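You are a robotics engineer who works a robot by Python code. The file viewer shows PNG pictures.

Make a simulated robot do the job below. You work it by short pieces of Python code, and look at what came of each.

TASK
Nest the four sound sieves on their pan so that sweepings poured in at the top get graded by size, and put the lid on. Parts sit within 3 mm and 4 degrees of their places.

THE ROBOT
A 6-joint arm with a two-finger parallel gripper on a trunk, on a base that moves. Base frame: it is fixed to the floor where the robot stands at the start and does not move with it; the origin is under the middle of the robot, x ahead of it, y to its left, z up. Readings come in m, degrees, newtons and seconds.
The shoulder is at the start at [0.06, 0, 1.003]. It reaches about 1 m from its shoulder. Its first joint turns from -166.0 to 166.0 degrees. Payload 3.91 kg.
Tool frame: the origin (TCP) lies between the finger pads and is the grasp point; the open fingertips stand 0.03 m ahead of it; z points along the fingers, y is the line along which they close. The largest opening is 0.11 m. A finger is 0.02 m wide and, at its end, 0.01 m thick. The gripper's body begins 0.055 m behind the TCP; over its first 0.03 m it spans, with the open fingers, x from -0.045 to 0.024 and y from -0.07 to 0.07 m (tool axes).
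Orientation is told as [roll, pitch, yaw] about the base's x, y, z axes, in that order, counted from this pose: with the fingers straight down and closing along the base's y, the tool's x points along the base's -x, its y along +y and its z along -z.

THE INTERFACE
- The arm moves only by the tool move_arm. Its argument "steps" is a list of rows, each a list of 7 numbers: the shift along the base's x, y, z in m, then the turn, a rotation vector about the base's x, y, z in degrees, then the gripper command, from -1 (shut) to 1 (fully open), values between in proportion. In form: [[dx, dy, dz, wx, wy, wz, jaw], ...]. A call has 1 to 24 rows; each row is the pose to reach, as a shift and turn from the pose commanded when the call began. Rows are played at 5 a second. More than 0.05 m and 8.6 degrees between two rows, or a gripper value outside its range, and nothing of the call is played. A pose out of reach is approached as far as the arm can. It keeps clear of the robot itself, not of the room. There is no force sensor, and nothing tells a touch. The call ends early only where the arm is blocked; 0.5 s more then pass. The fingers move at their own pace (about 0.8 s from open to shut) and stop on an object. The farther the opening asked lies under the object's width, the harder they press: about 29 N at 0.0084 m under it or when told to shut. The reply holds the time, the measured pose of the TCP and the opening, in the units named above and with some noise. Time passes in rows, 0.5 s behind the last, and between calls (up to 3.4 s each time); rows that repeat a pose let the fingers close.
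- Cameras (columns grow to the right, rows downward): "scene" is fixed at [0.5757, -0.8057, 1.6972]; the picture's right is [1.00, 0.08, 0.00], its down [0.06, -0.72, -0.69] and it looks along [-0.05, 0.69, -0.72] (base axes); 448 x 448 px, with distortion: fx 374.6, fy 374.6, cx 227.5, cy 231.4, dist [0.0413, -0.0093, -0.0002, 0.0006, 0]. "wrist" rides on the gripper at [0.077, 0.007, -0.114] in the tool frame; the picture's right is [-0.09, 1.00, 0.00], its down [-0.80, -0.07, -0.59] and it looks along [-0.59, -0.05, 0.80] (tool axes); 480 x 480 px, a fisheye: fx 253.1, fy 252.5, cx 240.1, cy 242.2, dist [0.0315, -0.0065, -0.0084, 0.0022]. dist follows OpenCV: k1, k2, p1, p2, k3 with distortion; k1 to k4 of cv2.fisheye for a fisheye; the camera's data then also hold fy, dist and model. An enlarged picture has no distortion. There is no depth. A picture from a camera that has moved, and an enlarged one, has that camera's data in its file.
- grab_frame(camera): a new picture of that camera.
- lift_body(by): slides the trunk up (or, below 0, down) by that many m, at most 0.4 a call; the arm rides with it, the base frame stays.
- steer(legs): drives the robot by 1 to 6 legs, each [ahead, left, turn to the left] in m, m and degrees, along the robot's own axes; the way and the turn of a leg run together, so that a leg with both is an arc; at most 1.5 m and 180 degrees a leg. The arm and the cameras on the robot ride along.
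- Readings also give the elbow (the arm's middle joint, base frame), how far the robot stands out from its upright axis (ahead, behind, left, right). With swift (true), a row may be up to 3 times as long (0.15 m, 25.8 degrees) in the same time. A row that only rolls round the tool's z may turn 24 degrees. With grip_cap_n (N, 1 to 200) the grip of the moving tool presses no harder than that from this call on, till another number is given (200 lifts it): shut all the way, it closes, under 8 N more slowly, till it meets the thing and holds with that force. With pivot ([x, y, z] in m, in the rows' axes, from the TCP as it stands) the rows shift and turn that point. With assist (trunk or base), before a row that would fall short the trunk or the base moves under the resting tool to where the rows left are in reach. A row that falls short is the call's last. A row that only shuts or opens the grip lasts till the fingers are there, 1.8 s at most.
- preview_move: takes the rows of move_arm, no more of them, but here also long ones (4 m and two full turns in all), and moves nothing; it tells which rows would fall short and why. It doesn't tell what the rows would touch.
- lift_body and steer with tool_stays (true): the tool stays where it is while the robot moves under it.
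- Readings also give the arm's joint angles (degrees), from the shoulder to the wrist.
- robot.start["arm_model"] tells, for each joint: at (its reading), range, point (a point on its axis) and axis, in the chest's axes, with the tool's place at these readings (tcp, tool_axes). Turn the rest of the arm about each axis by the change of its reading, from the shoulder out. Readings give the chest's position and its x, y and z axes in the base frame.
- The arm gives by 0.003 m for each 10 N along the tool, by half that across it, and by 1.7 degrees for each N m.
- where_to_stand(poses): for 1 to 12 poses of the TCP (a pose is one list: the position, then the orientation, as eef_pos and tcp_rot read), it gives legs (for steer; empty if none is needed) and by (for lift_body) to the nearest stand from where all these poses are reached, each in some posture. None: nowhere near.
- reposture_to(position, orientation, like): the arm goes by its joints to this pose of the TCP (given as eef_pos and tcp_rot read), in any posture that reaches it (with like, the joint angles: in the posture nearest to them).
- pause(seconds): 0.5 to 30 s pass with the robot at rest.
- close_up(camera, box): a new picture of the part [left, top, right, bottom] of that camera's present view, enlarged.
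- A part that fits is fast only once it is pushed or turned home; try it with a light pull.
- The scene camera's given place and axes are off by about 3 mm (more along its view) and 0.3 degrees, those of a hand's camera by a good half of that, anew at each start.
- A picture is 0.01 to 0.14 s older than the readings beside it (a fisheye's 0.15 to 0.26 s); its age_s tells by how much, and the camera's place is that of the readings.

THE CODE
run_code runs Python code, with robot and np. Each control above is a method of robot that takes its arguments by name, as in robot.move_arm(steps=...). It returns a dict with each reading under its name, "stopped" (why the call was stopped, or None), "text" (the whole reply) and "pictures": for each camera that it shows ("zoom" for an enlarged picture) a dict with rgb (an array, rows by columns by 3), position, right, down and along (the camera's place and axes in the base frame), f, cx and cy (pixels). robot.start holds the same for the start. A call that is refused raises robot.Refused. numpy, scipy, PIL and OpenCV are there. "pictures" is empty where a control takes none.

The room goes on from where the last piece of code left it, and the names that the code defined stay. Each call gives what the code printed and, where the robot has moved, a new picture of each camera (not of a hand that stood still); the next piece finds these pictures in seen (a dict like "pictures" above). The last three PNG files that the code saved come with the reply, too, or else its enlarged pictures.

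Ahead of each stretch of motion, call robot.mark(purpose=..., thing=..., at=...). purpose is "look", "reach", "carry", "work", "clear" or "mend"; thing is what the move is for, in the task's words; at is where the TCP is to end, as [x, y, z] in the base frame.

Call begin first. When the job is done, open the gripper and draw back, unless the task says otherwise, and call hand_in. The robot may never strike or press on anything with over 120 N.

Request:
begin()

```text
The code runs in /workdir/runs/start0.
time: 0.0
eef_pos: [0.1847, -0.4314, 1.024]
tcp_rot: [0.1, 0.0, 0.0]
grip_width: 0.11
joint angles: [65.4, 24.2, 0.0, 88.7, 0.0, 67.0, -65.4]
elbow: [0.1157, -0.1169, 1.4188]
trunk travel left (down, up): [-0.418, 0.122]
robot x, y, heading: [0.0005, 0.001, 0.2]
stands out: [0.296, 0.28, 0.28, 0.501]
chest position: [0.0004, -0.0009, 1.0024]
chest axes: [[1.0, 0.0, 0.0], [0.0, 1.0, 0.0013], [0.0, -0.0013, 1.0]]
at 0 s; pictures: scene, wrist
```

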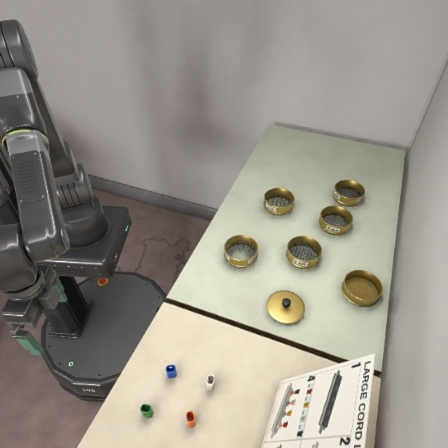

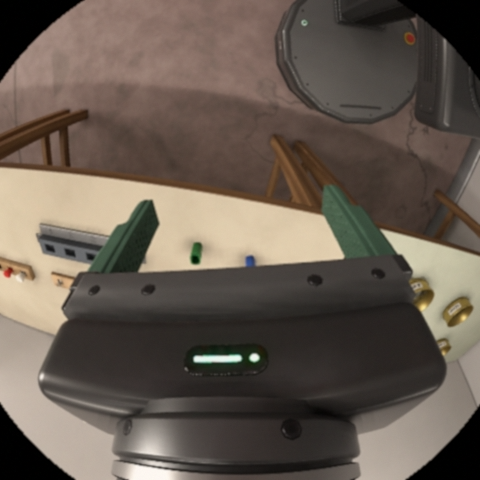

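```python
print(robot.start.keys())
print(robot.start['text'])
print(robot.start['arm_model'])
for k,v in robot.start['pictures'].items():
    print(k,{a:b for a,b in v.items() if a!='rgb'})
r=robot.close_up(camera='scene',box=[210,160,390,340])
print(r['text'])
print({a:b for a,b in r['pictures']['zoom'].items() if a!='rgb'}, r['pictures']['zoom']['rgb'].shape)
```

```text
dict_keys(['stopped', 'text', 'time', 'eef_pos', 'tcp_rot', 'grip_width', 'joint angles', 'elbow', 'trunk travel left (down, up)', 'robot x, y, heading', 'stands out', 'chest position', 'chest axes', 'pictures', 'arm_model'])
time: 0.0
eef_pos: [0.1847, -0.4314, 1.024]
tcp_rot: [0.1, 0.0, 0.0]
grip_width: 0.11
joint angles: [65.4, 24.2, 0.0, 88.7, 0.0, 67.0, -65.4]
elbow: [0.1157, -0.1169, 1.4188]
trunk travel left (down, up): [-0.418, 0.122]
robot x, y, heading: [0.0005, 0.001, 0.2]
stands out: [0.296, 0.28, 0.28, 0.501]
chest position: [0.0004, -0.0009, 1.0024]
chest axes: [[1.0, 0.0, 0.0], [0.0, 1.0, 0.0013], [0.0, -0.0013, 1.0]]
{'at': [65.36, 24.24, 0.0, 88.73, -0.01, 67.01, -65.36], 'range': [[-164.0, 164.0], [-84.0, 118.0], [0.0, 0.0], [2.0, 152.0], [-164.0, 164.0], [-115.0, 115.0], [-172.0, 172.0]], 'point': [[0.06, 0.0011, -0.1799], [0.06, 0.0013, 0.0001], [0.0821, -0.0467, 0.1178], [0.1146, -0.1172, 0.4129], [0.1507, -0.196, 0.322], [0.1855, -0.4281, 0.2268], [0.1855, -0.4283, 0.1568]], 'axis': [[0.0, -0.0013, -1.0], [0.9089, 0.4169, -0.0005], [0.0, 0.0, 0.0], [0.9089, 0.4169, -0.0005], [0.3838, -0.8374, -0.3892], [0.9089, 0.417, -0.0007], [-0.0001, -0.0016, -1.0]], 'slides': [False, False, False, False, False, False, False], 'tcp': [0.1855, -0.4285, 0.0218], 'tool_axes': [[-1.0, -0.0001, 0.0001], [-0.0001, 1.0, -0.0016], [-0.0001, -0.0016, -1.0]]}
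scene {'position': array([ 0.5757, -0.8057,  1.6972]), 'right': array([0.9969, 0.0789, 0.    ]), 'down': array([ 0.0569, -0.7188, -0.6929]), 'along': array([-0.0546,  0.6907, -0.7211]), 'f': 374.6, 'cx': 227.5, 'cy': 231.4, 'fy': 374.6, 'dist': array([ 0.0413, -0.0093, -0.0002,  0.0006,  0.    ]), 'model': 'radial', 'age_s': 0.064}
wrist {'position': array([ 0.1094, -0.4252,  1.1391]), 'right': array([0.088 , 0.9961, 0.0013]), 'down': array([ 0.801 , -0.0716,  0.5943]), 'along': array([ 0.5921, -0.0513, -0.8042]), 'f': 253.1, 'cx': 240.1, 'cy': 242.2, 'fy': 252.5, 'dist': array([ 0.0315, -0.0065, -0.0084,  0.0022]), 'model': 'fisheye', 'age_s': 0.201}
2.50 times; it has an f, cx and cy of its own
{'position': array([ 0.5757, -0.8057,  1.6972]), 'right': array([0.9969, 0.0789, 0.    ]), 'down': array([ 0.0569, -0.7188, -0.6929]), 'along': array([-0.0546,  0.6907, -0.7211]), 'f': 934.9, 'cx': 44.5, 'cy': 177.8, 'age_s': 0.064} (448, 448, 3)
at 0 s; pictures: 002_zoom.png
```

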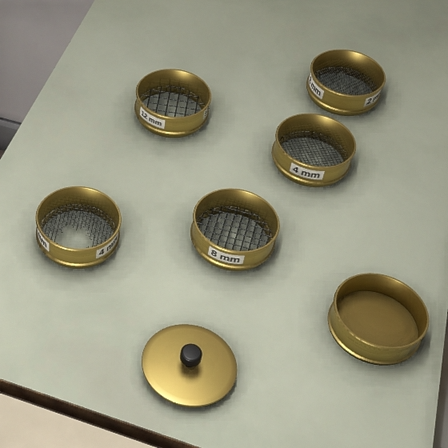

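```python
from PIL import Image
import cv2
Z={}
cent={'A':(241,251),'B':(279,201),'C':(304,252),'D':(336,220),'E':(349,192),'pan':(362,288),'lid':(286,307)}
for k,(u,v) in cent.items():
    r=robot.close_up(camera='scene',box=[u-28,v-28,u+28,v+28])
    Z[k]=r['pictures']['zoom']
    print(k,r['text'],Z[k]['f'],Z[k]['cx'],Z[k]['cy'],Z[k]['along'])
im=np.vstack([np.hstack([Z[k]['rgb'] for k in 'AB']),np.hstack([Z[k]['rgb'] for k in 'CD'])])
Image.fromarray(im).save('a.png')
im=np.vstack([np.hstack([Z[k]['rgb'] for k in ['E','pan']]),np.hstack([Z[k]['rgb'] for k in ['lid','lid']])])
Image.fromarray(im).save('b.png')
```

```text
A 8.00 times; it has an f, cx and cy of its own 2997.1 116.0 67.3 [-0.0546  0.6907 -0.7211]
B 8.00 times; it has an f, cx and cy of its own 2997.1 -187.1 466.9 [-0.0546  0.6907 -0.7211]
C 8.01 times; it has an f, cx and cy of its own 3001.4 -387.2 58.9 [-0.0546  0.6907 -0.7211]
D 8.01 times; it has an f, cx and cy of its own 3001.4 -641.3 314.9 [-0.0546  0.6907 -0.7211]
E 8.02 times; it has an f, cx and cy of its own 3005.8 -745.2 538.4 [-0.0546  0.6907 -0.7211]
pan 8.02 times; it has an f, cx and cy of its own 3005.8 -847.9 -227.7 [-0.0546  0.6907 -0.7211]
lid 8.02 times; it has an f, cx and cy of its own 3005.8 -244.1 -380.9 [-0.0546  0.6907 -0.7211]
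at 0 s; pictures: a.png, b.png
```

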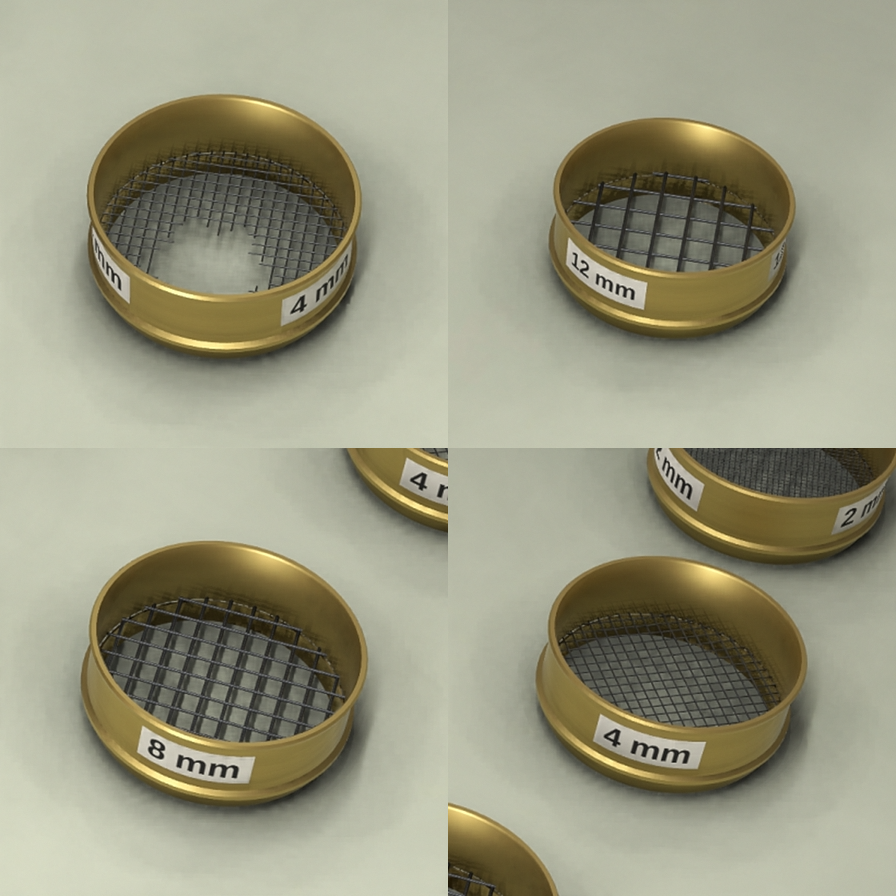

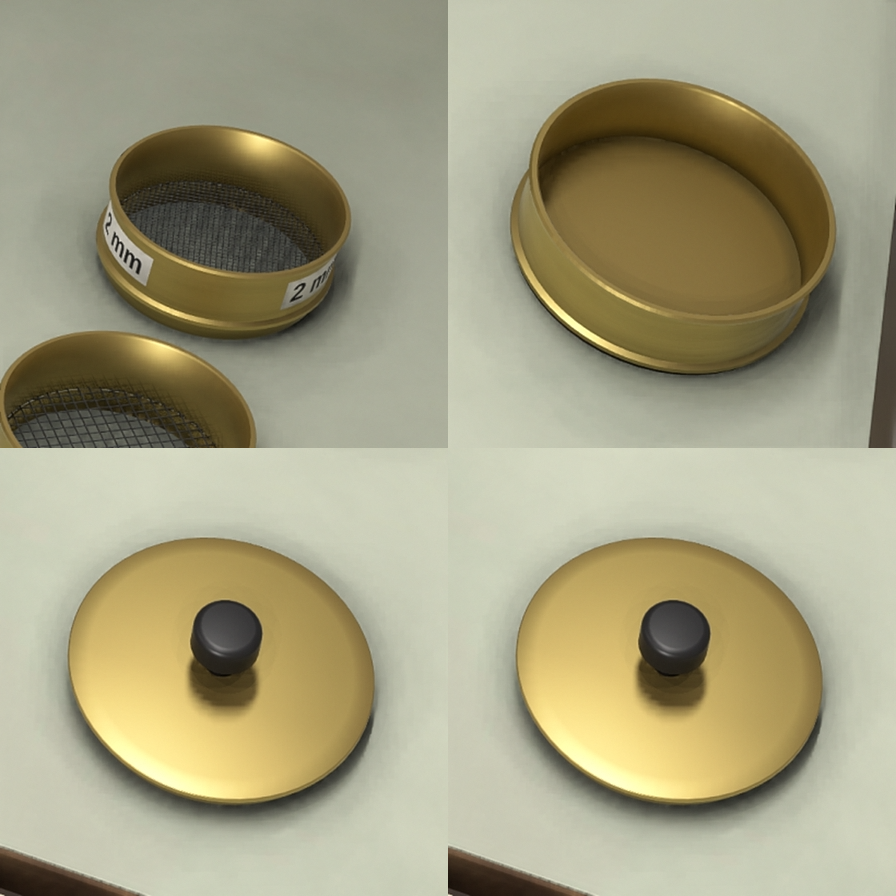

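```python
r=robot.close_up(camera='wrist',box=[390,265,480,365])
W0=r['pictures']['zoom']
print(r['text'],{a:b for a,b in W0.items() if a!='rgb'},W0['rgb'].shape)
Image.fromarray(W0['rgb']).resize((W0['rgb'].shape[1]*2,W0['rgb'].shape[0]*2),Image.BICUBIC).save('a.png')
Image.fromarray(robot.start['pictures']['scene']['rgb']).resize((896,896),Image.BICUBIC).save('b.png')
Image.fromarray(robot.start['pictures']['wrist']['rgb']).resize((960,960),Image.BICUBIC).save('c.png')
```

```text
2.18 times; it has an f, cx and cy of its own {'position': array([ 0.1094, -0.4252,  1.1391]), 'right': array([0.088 , 0.9961, 0.0013]), 'down': array([ 0.801 , -0.0716,  0.5943]), 'along': array([ 0.5921, -0.0513, -0.8042]), 'f': 552.4, 'cx': -368.5, 'cy': -5.9, 'age_s': 0.201} (480, 480, 3)
at 0 s; pictures: a.png, b.png, c.png
```

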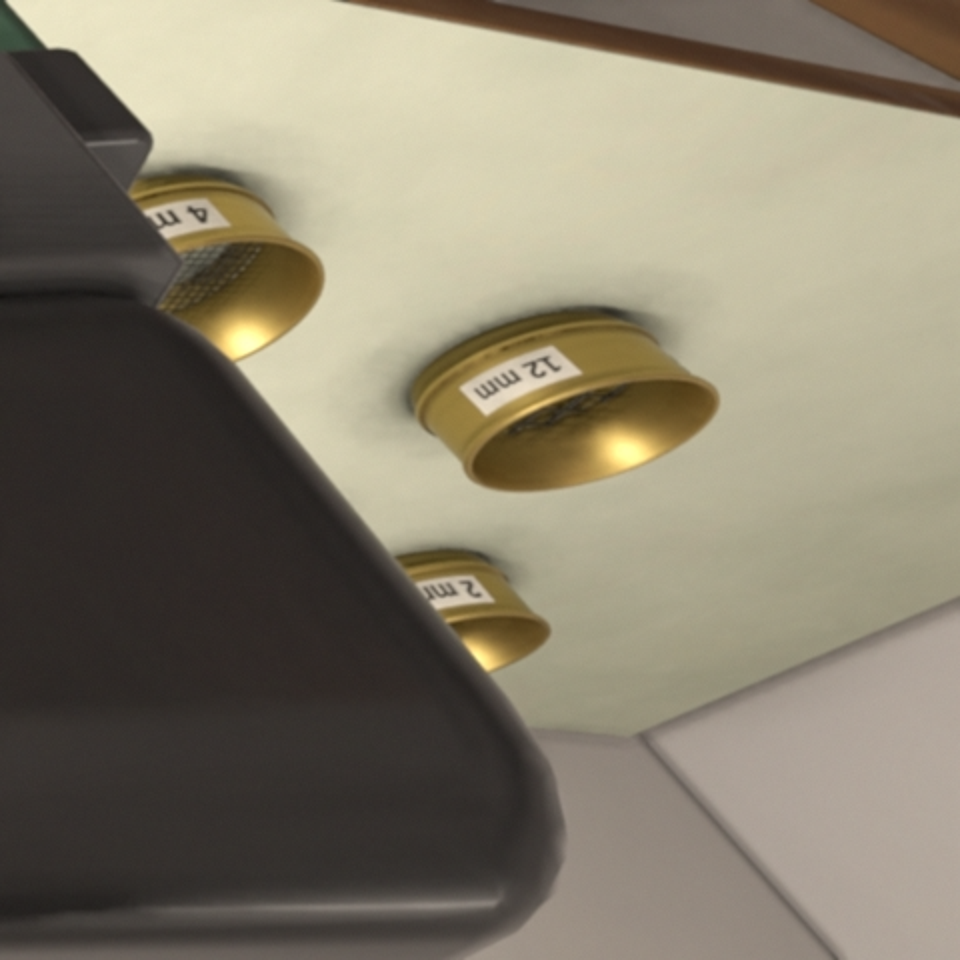

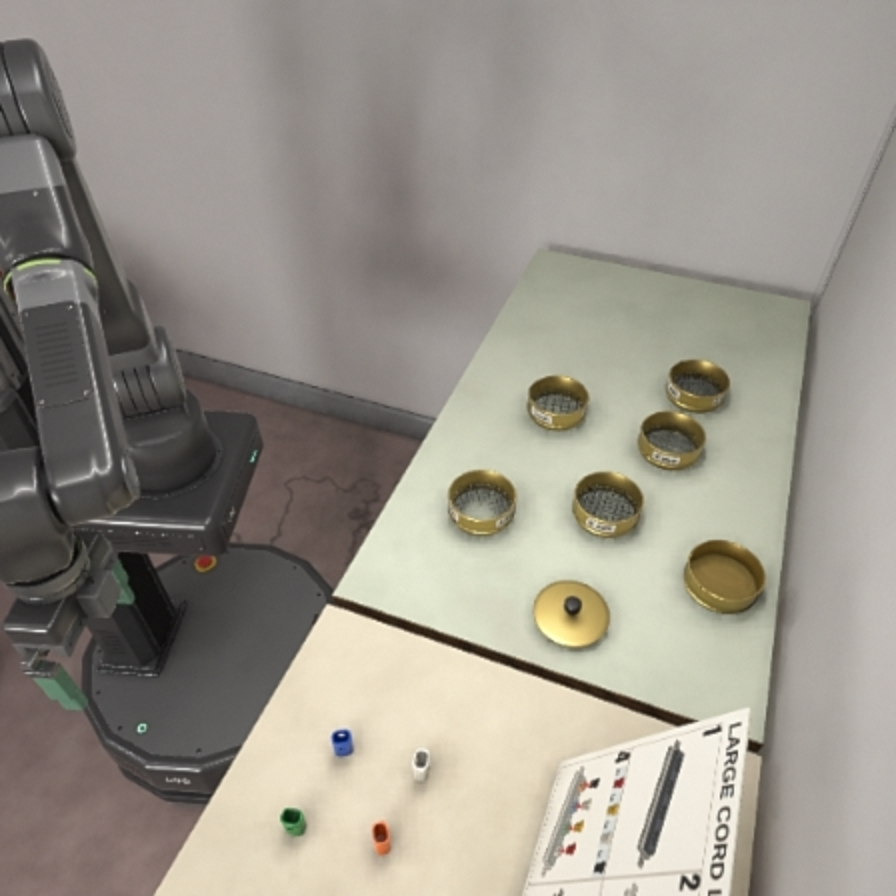

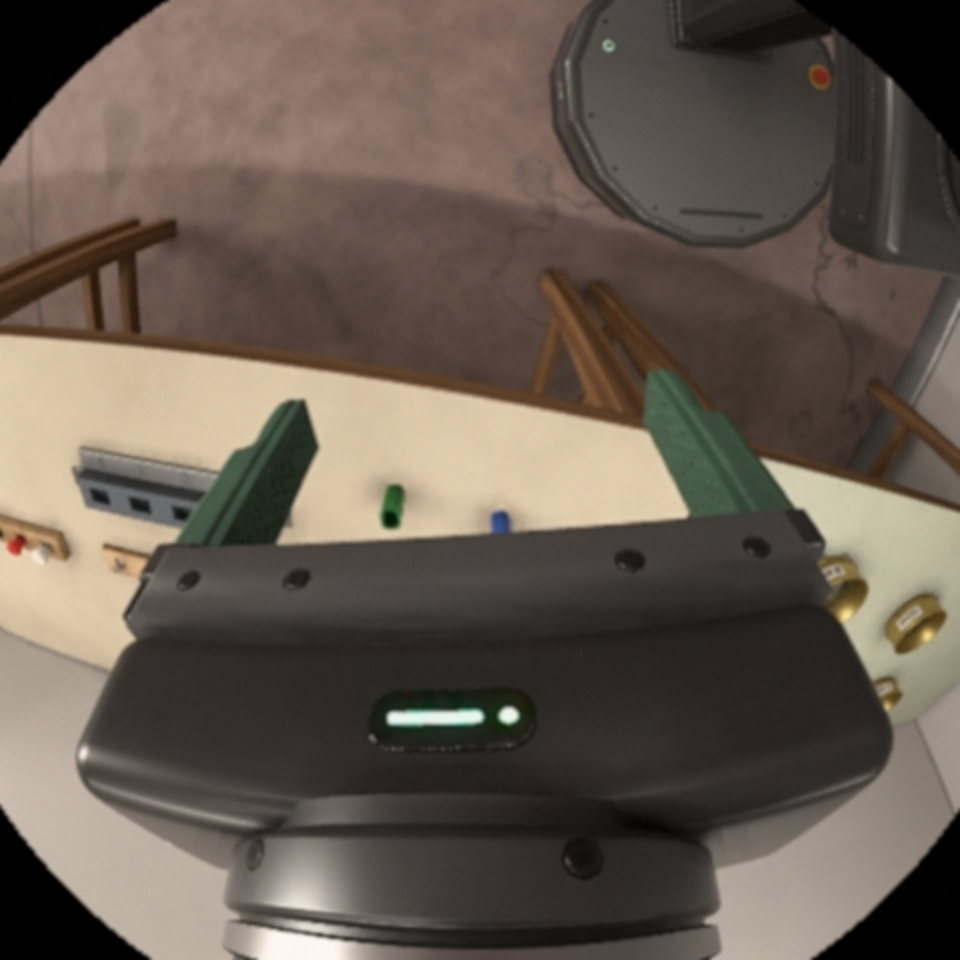

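```python
from scipy.optimize import least_squares
from scipy.spatial.transform import Rotation as Rot
from scipy import ndimage as ndi
from PIL import ImageDraw
def camR(c):
    R=np.array([c['right'],c['down'],c['along']],float)
    U,_,Vt=np.linalg.svd(R); return U@Vt
def proj(c,P):
    P=np.atleast_2d(P); q=(P-c['position'])@camR(c).T
    m=c.get('model'); f=c['f']; fy=c.get('fy',f)
    if m=='fisheye':
        r=np.hypot(q[:,0],q[:,1]); th=np.arctan2(r,q[:,2]); k=c['dist']
        td=th*(1+k[0]*th**2+k[1]*th**4+k[2]*th**6+k[3]*th**8)
        x=q[:,0]/r*td; y=q[:,1]/r*td
    else:
        x=q[:,0]/q[:,2]; y=q[:,1]/q[:,2]
        if m=='radial':
            k1,k2,p1,p2,k3=c['dist']; r2=x*x+y*y; s=1+k1*r2+k2*r2**2+k3*r2**3
            x,y=x*s+2*p1*x*y+p2*(r2+2*x*x), y*s+p1*(r2+2*y*y)+2*p2*x*y
    return np.c_[f*x+c['cx'],fy*y+c['cy']]
def ray(c,uv):
    uv=np.atleast_2d(np.array(uv,float)); m=c.get('model'); f=c['f']; fy=c.get('fy',f)
    x=(uv[:,0]-c['cx'])/f; y=(uv[:,1]-c['cy'])/fy
    if m=='fisheye':
        td=np.hypot(x,y); k=c['dist']; th=td.copy()
        for _ in range(30): th=td/(1+k[0]*th**2+k[1]*th**4+k[2]*th**6+k[3]*th**8)
        d=np.c_[x/td*np.sin(th),y/td*np.sin(th),np.cos(th)]
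    else:
        if m=='radial':
            K=np.array([[f,0,c['cx']],[0,fy,c['cy']],[0,0,1]])
            p=cv2.undistortPoints(uv.reshape(-1,1,2),K,np.array(c['dist'])).reshape(-1,2); x,y=p.T
        d=np.c_[x,y,np.ones_like(x)]
    d=d@camR(c); return d/np.linalg.norm(d,axis=1)[:,None]
def onz(c,uv,z):
    d=ray(c,uv); t=(z-c['position'][2])/d[:,2]; return c['position']+d*t[:,None]
def tri(obs):
    A=np.zeros((3,3)); b=np.zeros(3)
    for c,uv in obs:
        d=ray(c,uv)[0]; M=np.eye(3)-np.outer(d,d); A+=M; b+=M@c['position']
    p=np.linalg.solve(A,b)
    return p,[np.linalg.norm(np.cross(p-c['position'],ray(c,uv)[0])) for c,uv in obs]
S0=robot.start['pictures']['scene']; WS=robot.start['pictures']['wrist']
print('B rim',tri([(Z['B'],(674-448,196)),(W0,(591/2,432/2))]))
print('green top',tri([(S0,(292/2,815/2)),(WS,(392/2,520/2))]))
print('corner',tri([(S0,(812/2,301/2)),(W0,(636/2,737/2))]))
```

```text
B rim (array([0.6792734 , 0.20296304, 0.82600352]), [np.float64(0.0038308957108279633), np.float64(0.003830895710827984)])
green top (array([ 0.37216366, -0.52152916,  0.82293748]), [np.float64(0.00019677914252937945), np.float64(0.00019677914252939818)])
corner (array([1.21587984, 0.59001644, 0.78576304]), [np.float64(0.0035205156057507704), np.float64(0.003520515605750555)])
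at 0 s; pictures: none, as the robot has not moved
```

```python
def show(ims,name,scale=2,cols=2):
    ims=[np.array(Image.fromarray(i).resize((int(i.shape[1]*scale),int(i.shape[0]*scale)),Image.BICUBIC)) if scale!=1 else i for i in ims]
    h=max(i.shape[0] for i in ims); w=max(i.shape[1] for i in ims)
    rows=(len(ims)+cols-1)//cols; out=np.zeros((h*rows,w*min(cols,len(ims)),3),np.uint8)
    for n,i in enumerate(ims): out[(n//cols)*h:(n//cols)*h+i.shape[0],(n%cols)*w:(n%cols)*w+i.shape[1]]=i
    Image.fromarray(out).save(name)
def circ(c,r,n=180,R=None):
    a=np.linspace(0,2*np.pi,n,endpoint=False); p=np.c_[r*np.cos(a),r*np.sin(a),0*a]
    if R is not None: p=p@R.T
    return np.array(c)+p
def overlay(c,curves,scale=2,cols=None):
    im=Image.fromarray(c['rgb']).resize((int(c['rgb'].shape[1]*scale),int(c['rgb'].shape[0]*scale)),Image.BICUBIC); d=ImageDraw.Draw(im)
    cols=cols or ['red','cyan','lime','magenta','blue','white']
    for n,P in enumerate(curves):
        for u,v in (proj(c,P)+.5)*scale-.5: d.ellipse([u-.7,v-.7,u+.7,v+.7],fill=cols[n%len(cols)])
    return np.array(im)
for k,uv in {'A':(224,198),'B':(226,196),'C':(228,196),'D':(230,195),'E':(231,202),'pan':(235,198),'lid':(222,222)}.items():
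    print(k,onz(Z[k],uv,0.828 if k!='lid' else 0.80))
print(onz(S0,[(166,300),(381,373),(273,124),(406,150),(374,355),(281,380)],0.79))
show([Z['C']['rgb']],'a.png',2.2); show([Z['pan']['rgb']],'b.png',2.2); show([Z['lid']['rgb']],'c.png',2.2)
```

```text
A [[ 0.55692257 -0.03955325  0.828     ]]
B [[0.67817603 0.20623008 0.828     ]]
C [[ 0.75156772 -0.02733848  0.828     ]]
D [[0.86713918 0.12485816 0.828     ]]
E [[0.93061177 0.27051605 0.828     ]]
pan [[ 0.90735666 -0.15068241  0.828     ]]
lid [[ 0.69187452 -0.22279107  0.8       ]]
[[ 0.35354684 -0.22090733  0.79      ]
 [ 0.91833326 -0.38528566  0.79      ]
 [ 0.66178261  0.76420408  0.79      ]
 [ 1.21436788  0.59325015  0.79      ]
 [ 0.91055796 -0.33988356  0.79      ]
 [ 0.67523924 -0.4235852   0.79      ]]
at 0 s; pictures: a.png, b.png, c.png
```

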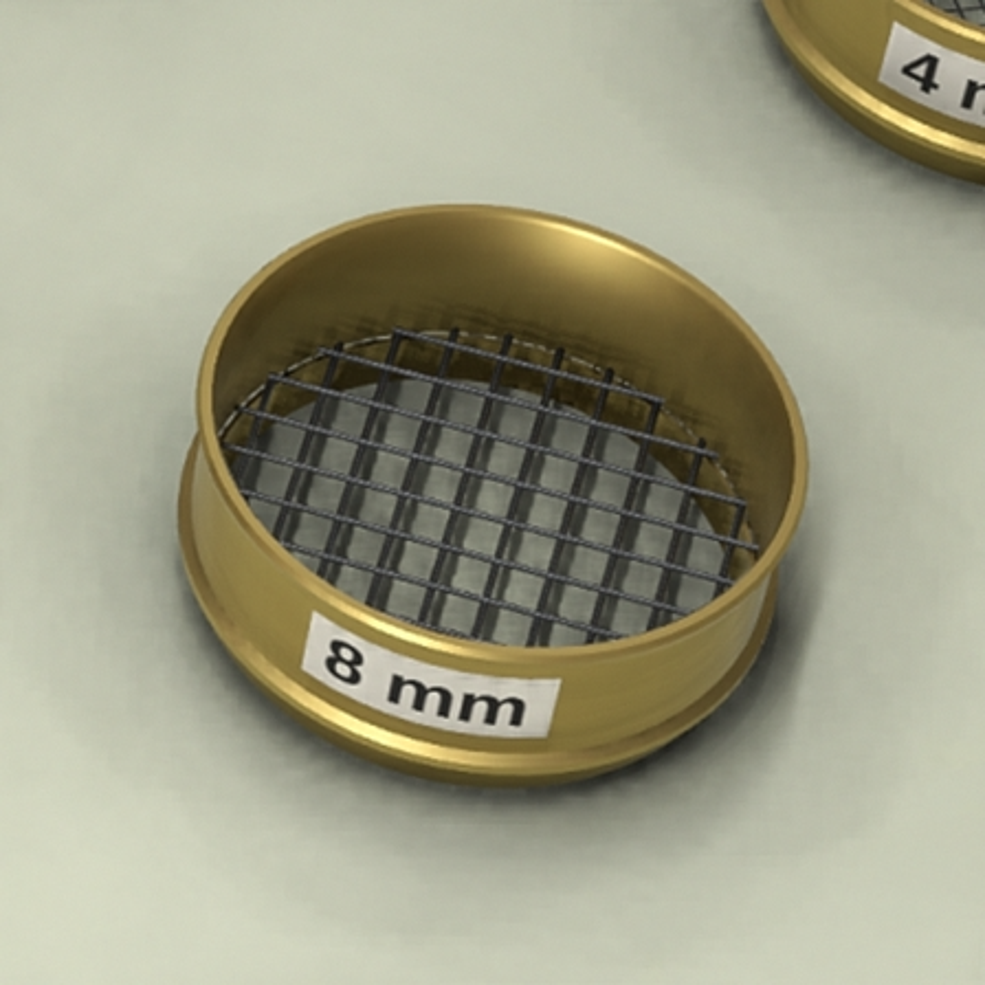

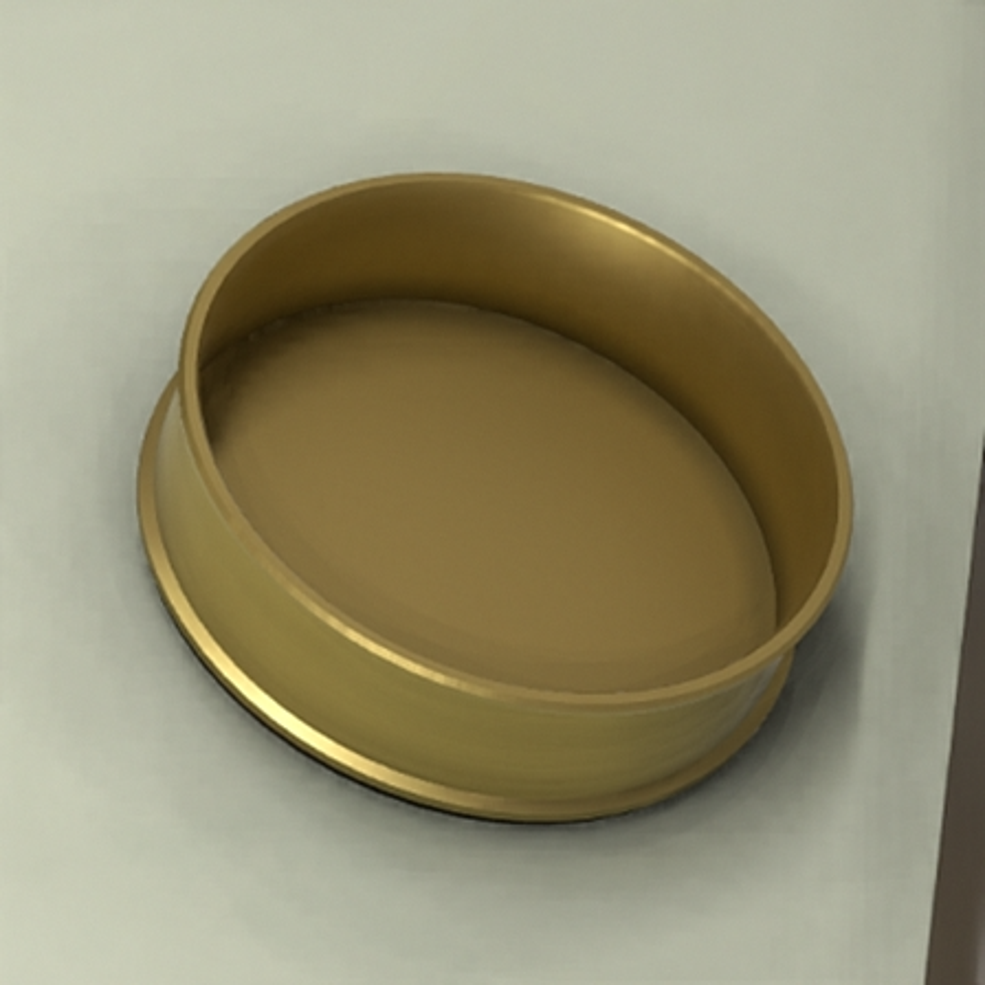

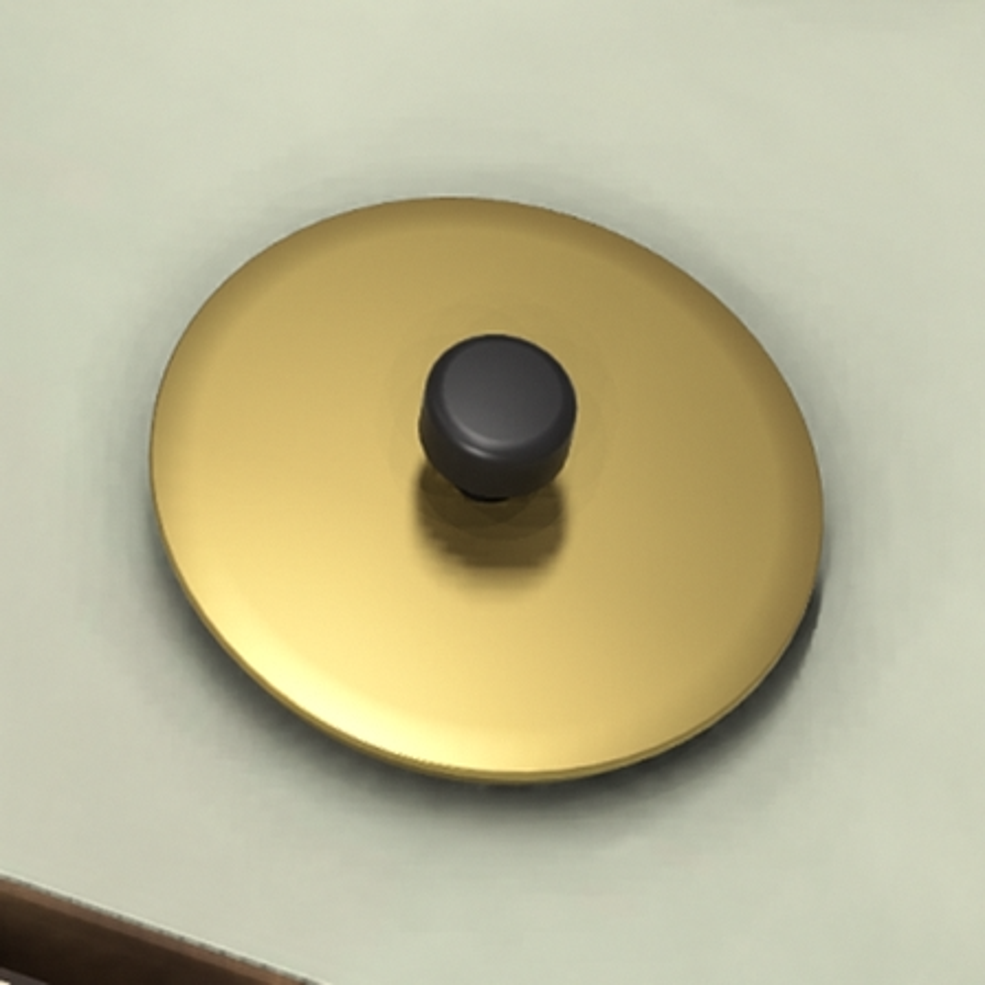

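```python
def gold(c):
    im=c['rgb'].astype(float)
    return (im[...,0]-im[...,2])/(im[...,0]+im[...,2]+20)
def edges(c,P,ctr,off=0,half=8,feat=None,sign=-1,sig=1.0,thr=0.015):
    """edge points along image normals of the projected closed curve P; sign=-1: feature falls outward"""
    F=gold(c) if feat is None else feat
    F=ndi.gaussian_filter(F,sig)
    uv=proj(c,P); t=np.roll(uv,-1,0)-np.roll(uv,1,0); n=np.c_[t[:,1],-t[:,0]]; n/=np.linalg.norm(n,axis=1)[:,None]
    if np.mean(np.sum(n*(uv-proj(c,ctr)),1))<0: n=-n
    s=np.arange(-half,half+.01,0.25)+off
    pts=uv[:,None,:]+s[None,:,None]*n[:,None,:]
    val=ndi.map_coordinates(F,[pts[...,1],pts[...,0]],order=1,mode='nearest')
    g=sign*np.gradient(val,0.25,axis=1); g=ndi.gaussian_filter1d(g,2,axis=1)
    j=g.argmax(1); i=np.arange(len(P))
    H,W=F.shape
    e=pts[i,j]; ok=(g[i,j]>thr)&(j>0)&(j<len(s)-1)&(e[:,0]>3)&(e[:,0]<W-4)&(e[:,1]>3)&(e[:,1]<H-4)
    return e,ok,g[i,j]
def raydist(c,uv,ctr,R,Rm=None):
    """signed distance (m) of rays from the circle, + outside"""
    d=ray(c,uv); o=c['position']-np.array(ctr)
    if Rm is not None: d=d@Rm; o=o@Rm
    t=-o[2]/d[:,2]; p=o+d*t[:,None]; a=np.arctan2(p[:,1],p[:,0]); sg=np.sign(np.hypot(p[:,0],p[:,1])-R)
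    for _ in range(6):
        q=np.c_[R*np.cos(a),R*np.sin(a),0*a]-o; tq=np.c_[-R*np.sin(a),R*np.cos(a),0*a]
        w=q-d*np.sum(q*d,1)[:,None]; tw=tq-d*np.sum(tq*d,1)[:,None]
        a=a-np.clip(np.sum(w*tw,1)/np.sum(tw*tw,1),-.2,.2)
    q=np.c_[R*np.cos(a),R*np.sin(a),0*a]-o; w=q-d*np.sum(q*d,1)[:,None]
    return sg*np.linalg.norm(w,axis=1)
def farmask(c,ctr,n=180,lim=95):
    a=np.linspace(0,2*np.pi,n,endpoint=False); v=np.array(ctr)[:2]-c['position'][:2]; a0=np.arctan2(v[1],v[0])
    return np.abs((a-a0+np.pi)%(2*np.pi)-np.pi)<np.radians(lim)
P0={'A':[0.5569,-0.0396],'B':[0.678,0.206],'C':[0.7516,-0.0273],'D':[0.867,0.125],'E':[0.9306,0.2705],'pan':[0.9074,-0.1507]}
zt=0.828; fit={}; ims=[]
for k in P0:
    c=Z[k]; x=np.r_[P0[k],0.052]
    for it,h in enumerate([10,5,3]):
        ctr=np.r_[x[:2],zt]; e,ok,g=edges(c,circ(ctr,x[2]+0.0008),ctr,half=h); ok&=farmask(c,ctr,lim=98)
        s=least_squares(lambda x:raydist(c,e[ok],np.r_[x[:2],zt],x[2])*1e3-0.8,x,loss='soft_l1',f_scale=0.15); x=s.x
    fit[k]=x; print(k,x.round(4),ok.sum(),np.std(s.fun).round(3))
    ims.append(overlay(c,[circ(np.r_[x[:2],zt],x[2]),circ(np.r_[x[:2],zt-0.028],x[2]+0.001),circ(np.r_[x[:2],zt-0.038],0.049)],scale=1.5))
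show(ims[2:],'a.png',1)
```

```text
A [ 0.5567 -0.0377  0.0521] 98 0.074
B [0.678  0.2068 0.0521] 98 0.099
C [ 0.7514 -0.0261  0.0521] 98 0.077
D [0.8666 0.1256 0.0521] 98 0.111
E [0.93   0.2723 0.052 ] 98 0.107
pan [ 0.9066 -0.1501  0.0517] 98 0.073
at 0 s; pictures: a.png
```

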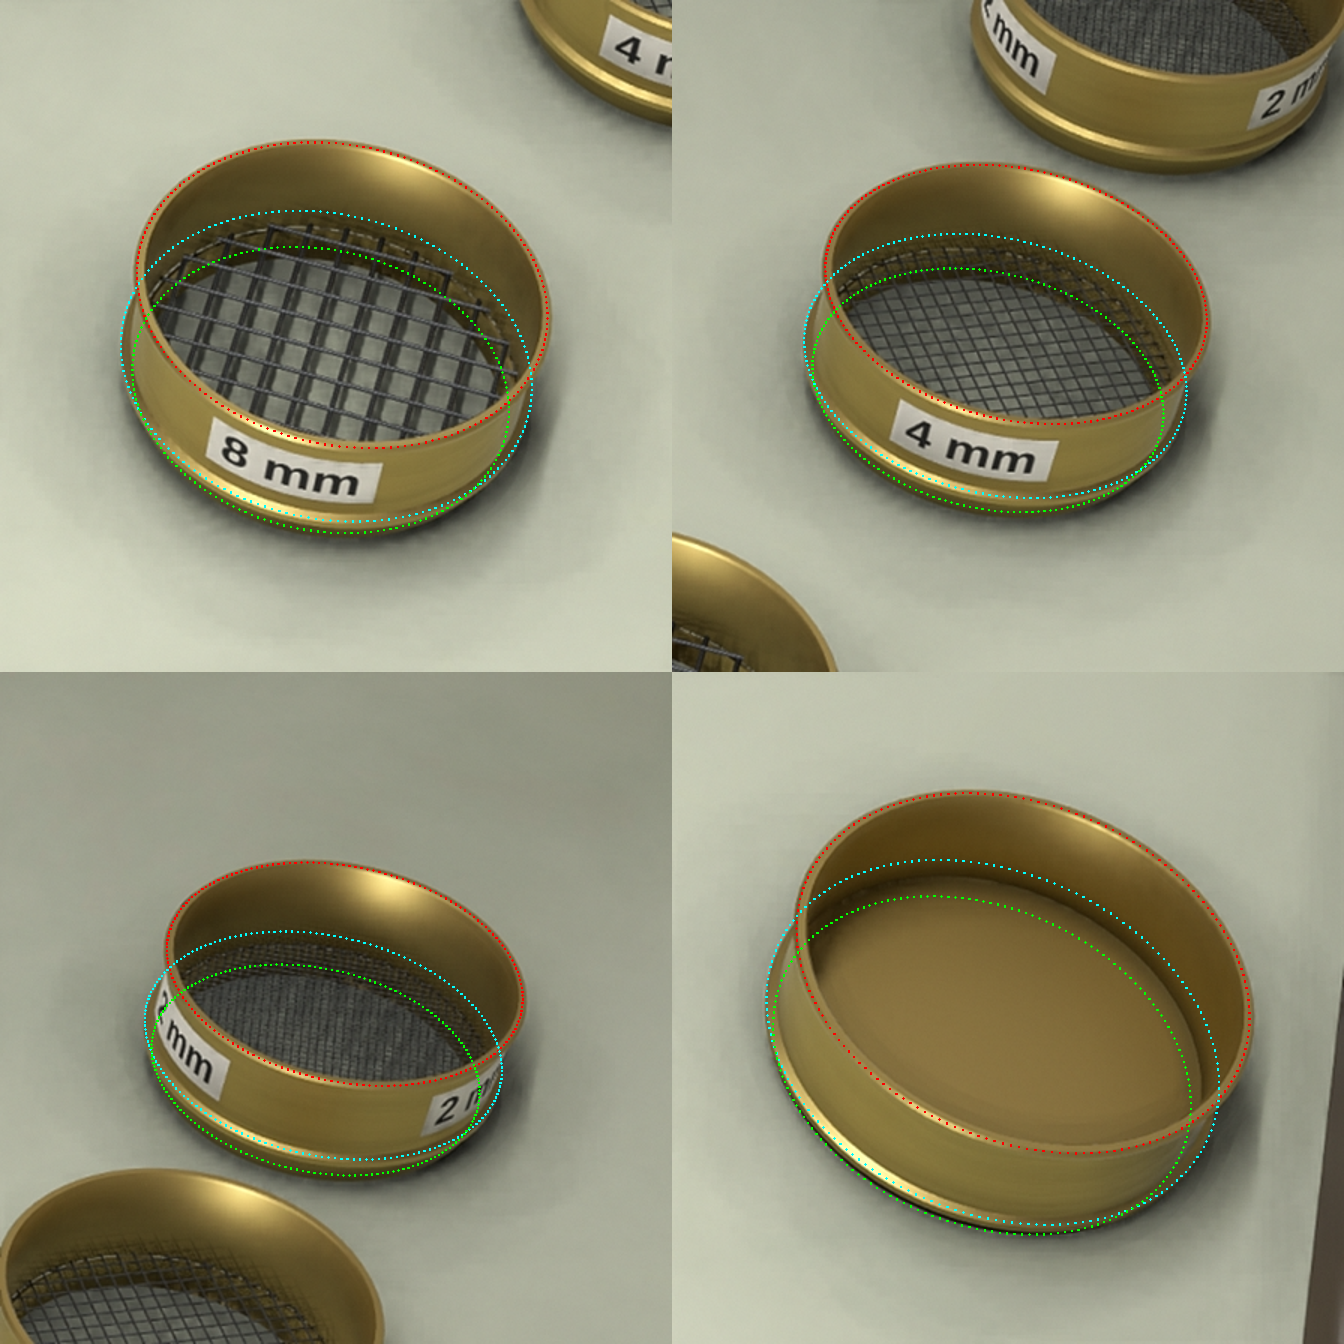

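```python
yaw=-17
poses=[[*fit['E'][:2],0.835,0,0,yaw],[*fit['E'][:2],0.93,0,0,yaw],[*fit['D'][:2],0.835,0,0,yaw],[*fit['B'][:2],0.835,0,0,yaw],[*fit['pan'][:2],0.86,0,0,yaw],[*fit['pan'][:2],1.06,0,0,yaw],[0.692,-0.223,0.835,0,0,yaw]]
r=robot.where_to_stand(poses=[[float(v) for v in p] for p in poses]); print(r['text'])
print('chest corners',onz(S0,[(131,210),(108,263)],0.80), onz(S0,[(131,210),(108,263)],0.82))
print('chest',tri([(S0,(222/2,552/2)),(WS,(833/2,235/2))]))
print('estop',tri([(S0,(205/2,563/2)),(WS,(820/2,77/2))]))
print('legs',onz(WS,[(549/2,275/2),(597/2,288/2),(876/2,385/2),(170/2,228/2)],0.0))
r=robot.close_up(camera='scene',box=[40,180,220,410]); 
r=robot.close_up(camera='wrist',box=[250,0,480,270]); 
```

```text
legs: [[0.3, 0.15, 0.0]]
by: 0.1
chest corners [[ 0.16228016  0.13071318  0.8       ]
 [ 0.1535475  -0.10891483  0.8       ]] [[ 0.17149594  0.10983906  0.82      ]
 [ 0.16295794 -0.12444727  0.82      ]]
chest (array([ 0.15947377, -0.13041598,  0.75739259]), [np.float64(0.00365714937948044), np.float64(0.0036571493794803484)])
estop (array([-0.07295011,  0.16795971,  0.30098809]), [np.float64(0.00228054801307208), np.float64(0.00228054801307232)])
legs [[ 0.37887294 -0.29266456  0.        ]
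 [ 0.41456981 -0.1827171   0.        ]
 [ 0.68466179  0.71229142  0.        ]
 [ 0.1239017  -1.16689299  0.        ]]
at 0 s; pictures: scene, wrist, 012_zoom.png, 013_zoom.png
```

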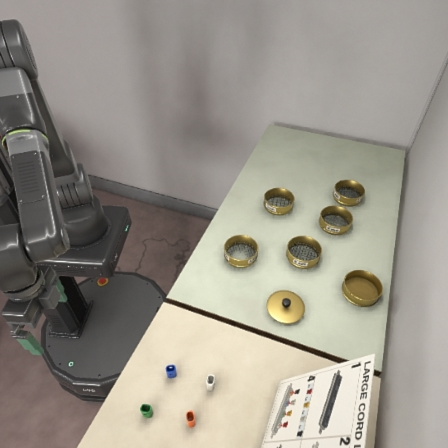

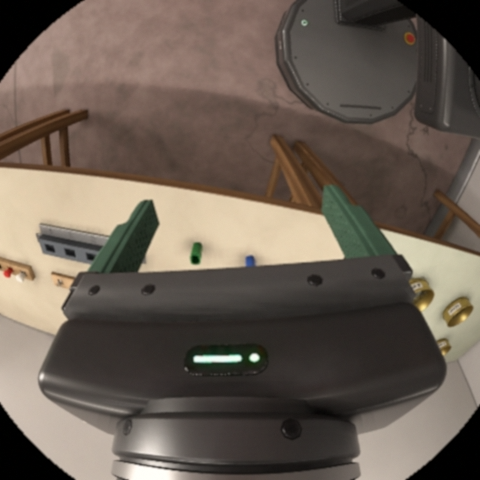

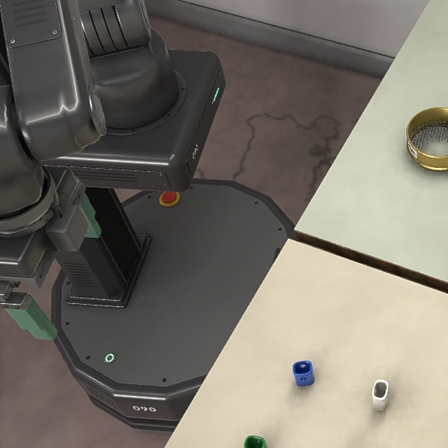

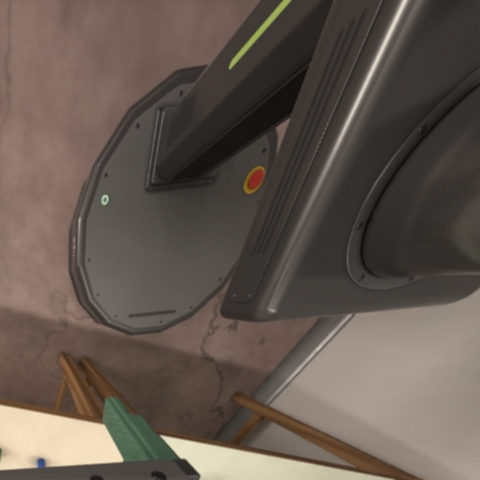

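```python
robot.mark(purpose='reach',thing='2 mm sieve',at=[0.930,0.272,0.838])
r=robot.steer(legs=[[0.22,0.15,0.0]]); print(r['text']); last=r
```

```text
time: 2.0
eef_pos: [0.4029, -0.2814, 1.024]
tcp_rot: [0.1, 0.0, 0.1]
grip_width: 0.11
joint angles: [65.4, 24.3, 0.0, 88.7, 0.0, 67.1, -65.4]
elbow: [0.3337, 0.0307, 1.4168]
trunk travel left (down, up): [-0.418, 0.122]
robot x, y, heading: [0.2177, 0.1488, 0.0]
stands out: [0.295, 0.28, 0.28, 0.502]
chest position: [0.2183, 0.1488, 1.0023]
chest axes: [[1.0, 0.0025, 0.0004], [-0.0025, 1.0, 0.0016], [-0.0004, -0.0016, 1.0]]
at 2 s; pictures: scene, wrist
```

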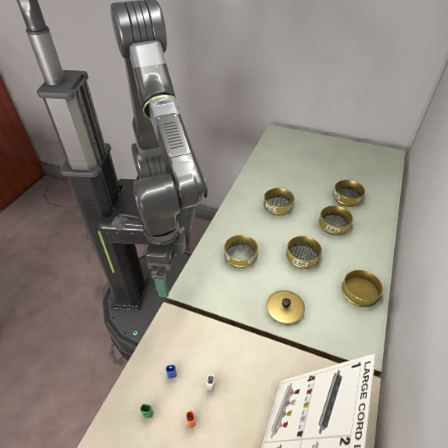

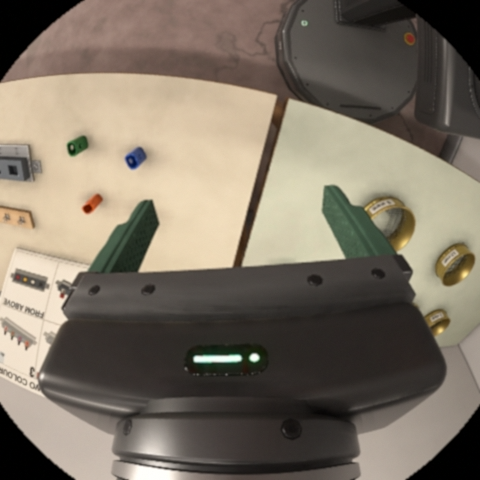

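```python
for i in range(5):
    r=robot.grab_frame(camera='wrist'); c=r['pictures']['wrist']
    print(r.get('eef_pos'),r.get('tcp_rot'),c['position'],c['right'],c['along'])
print(r['text'])
def zoom(cam,box):
    return robot.close_up(camera=cam,box=[int(round(b)) for b in box])['pictures']['zoom']
FL=zoom('wrist',[75,185,175,285]); FR=zoom('wrist',[305,170,405,270]); WB=zoom('wrist',[420,232,480,297])
show([FL['rgb'],FR['rgb']],'a.png',1.6); show([WB['rgb']],'b.png',2)
```

```text
None None [ 0.3278 -0.2756  1.1381] [0.0871 0.9962 0.003 ] [ 0.5904 -0.0492 -0.8056]
None None [ 0.3278 -0.2756  1.1381] [0.0871 0.9962 0.003 ] [ 0.5904 -0.0492 -0.8056]
None None [ 0.3278 -0.2756  1.1381] [0.0871 0.9962 0.003 ] [ 0.5904 -0.0492 -0.8056]
None None [ 0.3278 -0.2756  1.1381] [0.0871 0.9962 0.003 ] [ 0.5904 -0.0492 -0.8056]
None None [ 0.3278 -0.2756  1.1381] [0.0871 0.9962 0.003 ] [ 0.5904 -0.0492 -0.8056]
taken
at 2 s; pictures: a.png, b.png
```

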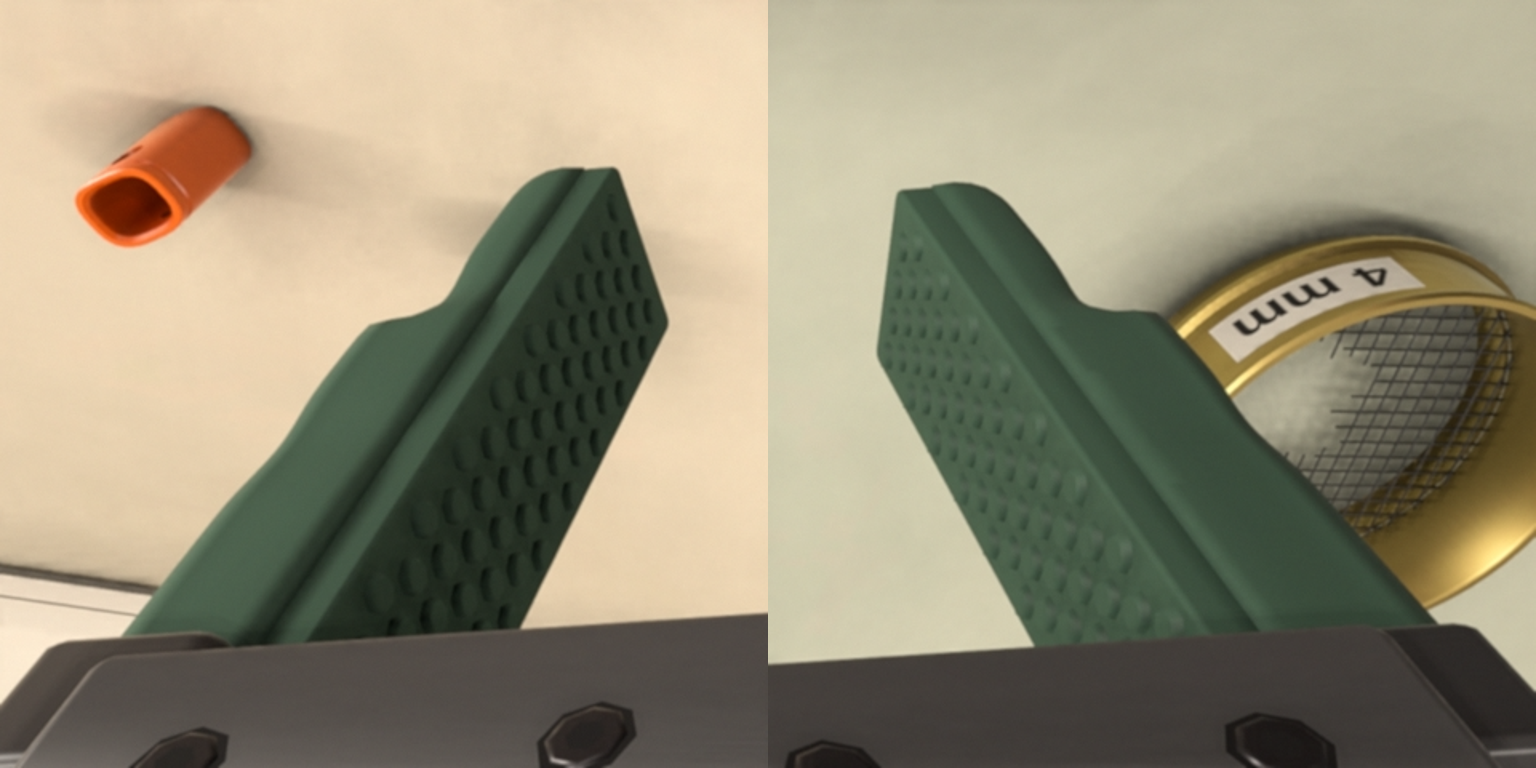

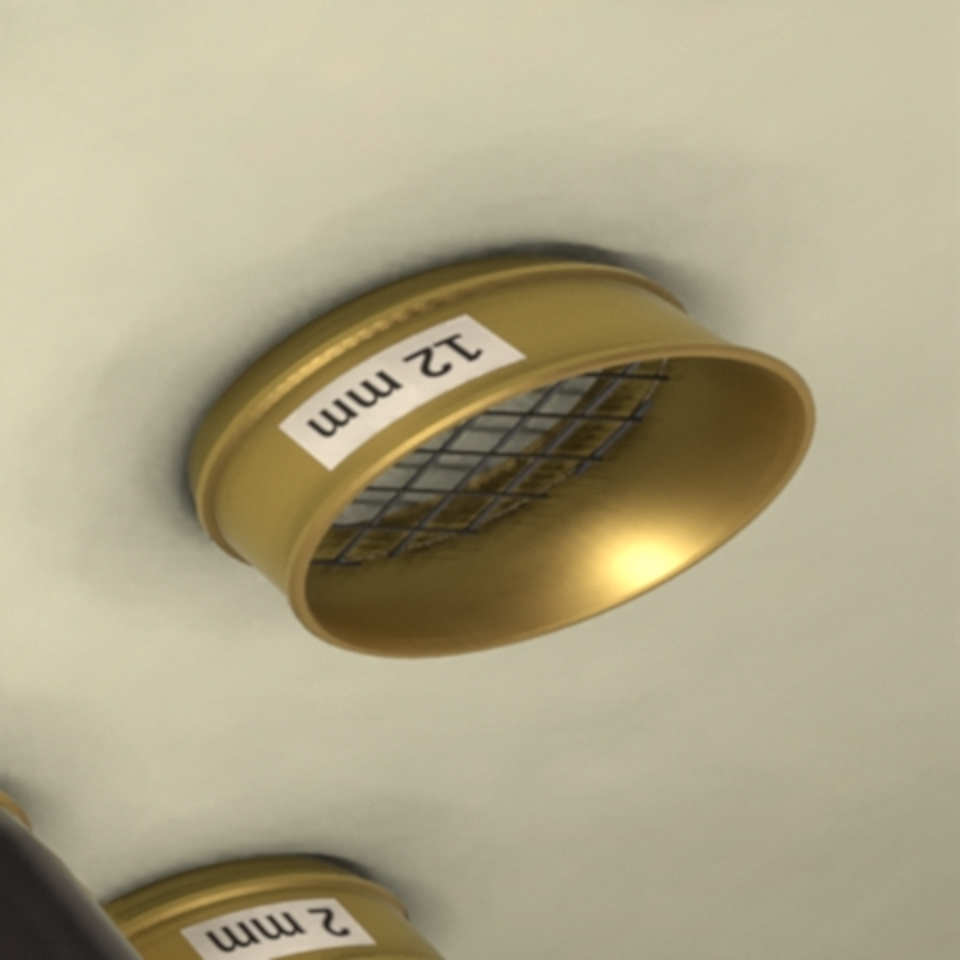

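```python
R0=np.diag([-1.,1,-1])
def toolR(rpy): return Rot.from_euler('xyz',rpy,degrees=True).as_matrix()@R0
def camtool(c,r):
    T=toolR(r['tcp_rot']); return (c['position']-np.array(r['eef_pos']))@T, camR(c)@T
for c,r in [(WS,robot.start),(FL,last)]:
    p,Rc=camtool(c,r); print(p.round(4),Rc.round(4).tolist())
p0,Rc0=camtool(FL,last)
def mk(c,p,Rc):
    d=dict(c); d['position']=np.array(p); d['right'],d['down'],d['along']=Rc; return d
obs=[(FL,(614.5,167),(0.01,-0.055,0.03)),(FL,(669,325),(-0.01,-0.055,0.03)),(FR,(898-768,190),(0.01,0.055,0.03)),(FR,(876.5-768,353),(-0.01,0.055,0.03))]
for c,uv,P in obs: print(np.array(uv)/1.6, proj(mk(c,p0,Rc0),np.array(P)), onz(mk(c,p0,Rc0),np.array(uv)/1.6,0.03))
def seg(a,b,n=60): return np.linspace(a,b,n)
pads=[np.vstack([seg((0.01,s*.055,-.03),(0.01,s*.055,.03)),seg((0.01,s*.055,.03),(-0.01,s*.055,.03),20),seg((-0.01,s*.055,.03),(-0.01,s*.055,-.03))]) for s in(-1,1)]
show([overlay(mk(FL,p0,Rc0),pads,1.6),overlay(mk(FR,p0,Rc0),pads,1.6)],'a.png',1)
for c in (W0,WB):
    x=np.r_[fit['B'][:2],0.828]
    for h in [20,10,4]:
        e,ok,g=edges(c,circ(x,0.0529),x,half=h); ok&=farmask(c,x,lim=95)
        s=least_squares(lambda x:raydist(c,e[ok],x,0.0521)*1e3-0.8,x,loss='soft_l1',f_scale=0.15); x=s.x
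    print(x,ok.sum(),np.std(s.fun), tri([(c,proj(c,x)),(Z['B'],proj(Z['B'],np.r_[fit['B'][:2],0.828]))]))
show([overlay(WB,[circ(x,0.0521)])],'b.png',1)
```

```text
[ 0.0753  0.0064 -0.1151] [[-0.088, 0.9961, 0.0004], [-0.801, -0.0705, -0.5945], [-0.5921, -0.0527, 0.8041]]
[ 0.0751  0.0061 -0.1141] [[-0.0888, 0.996, -0.0012], [-0.8023, -0.0723, -0.5926], [-0.5903, -0.0516, 0.8055]]
[384.0625 104.375 ] [[395.76704904  98.91146978]] [[ 0.0092022  -0.05723087  0.03      ]]
[418.125 203.125] [[429.00640846 201.13970311]] [[-0.01023405 -0.05704571  0.03      ]]
[ 81.25 118.75] [[ 88.40088098 113.06400033]] [[0.00911345 0.05395886 0.03      ]]
[ 67.8125 220.625 ] [[ 74.44050145 221.15374884]] [[-0.0097898   0.05383393  0.03      ]]
[0.70082147 0.21997673 0.81361173] 95 0.2957153603582173 (array([0.67898602, 0.20042345, 0.82798967]), [np.float64(0.004388974817283289), np.float64(0.004388974817283416)])
[0.68805175 0.20700496 0.81908867] 95 0.14806816235882994 (array([0.6783642, 0.1981024, 0.8299544]), [np.float64(0.0043062140012423275), np.float64(0.004306214001242281)])
at 2 s; pictures: a.png, b.png
```

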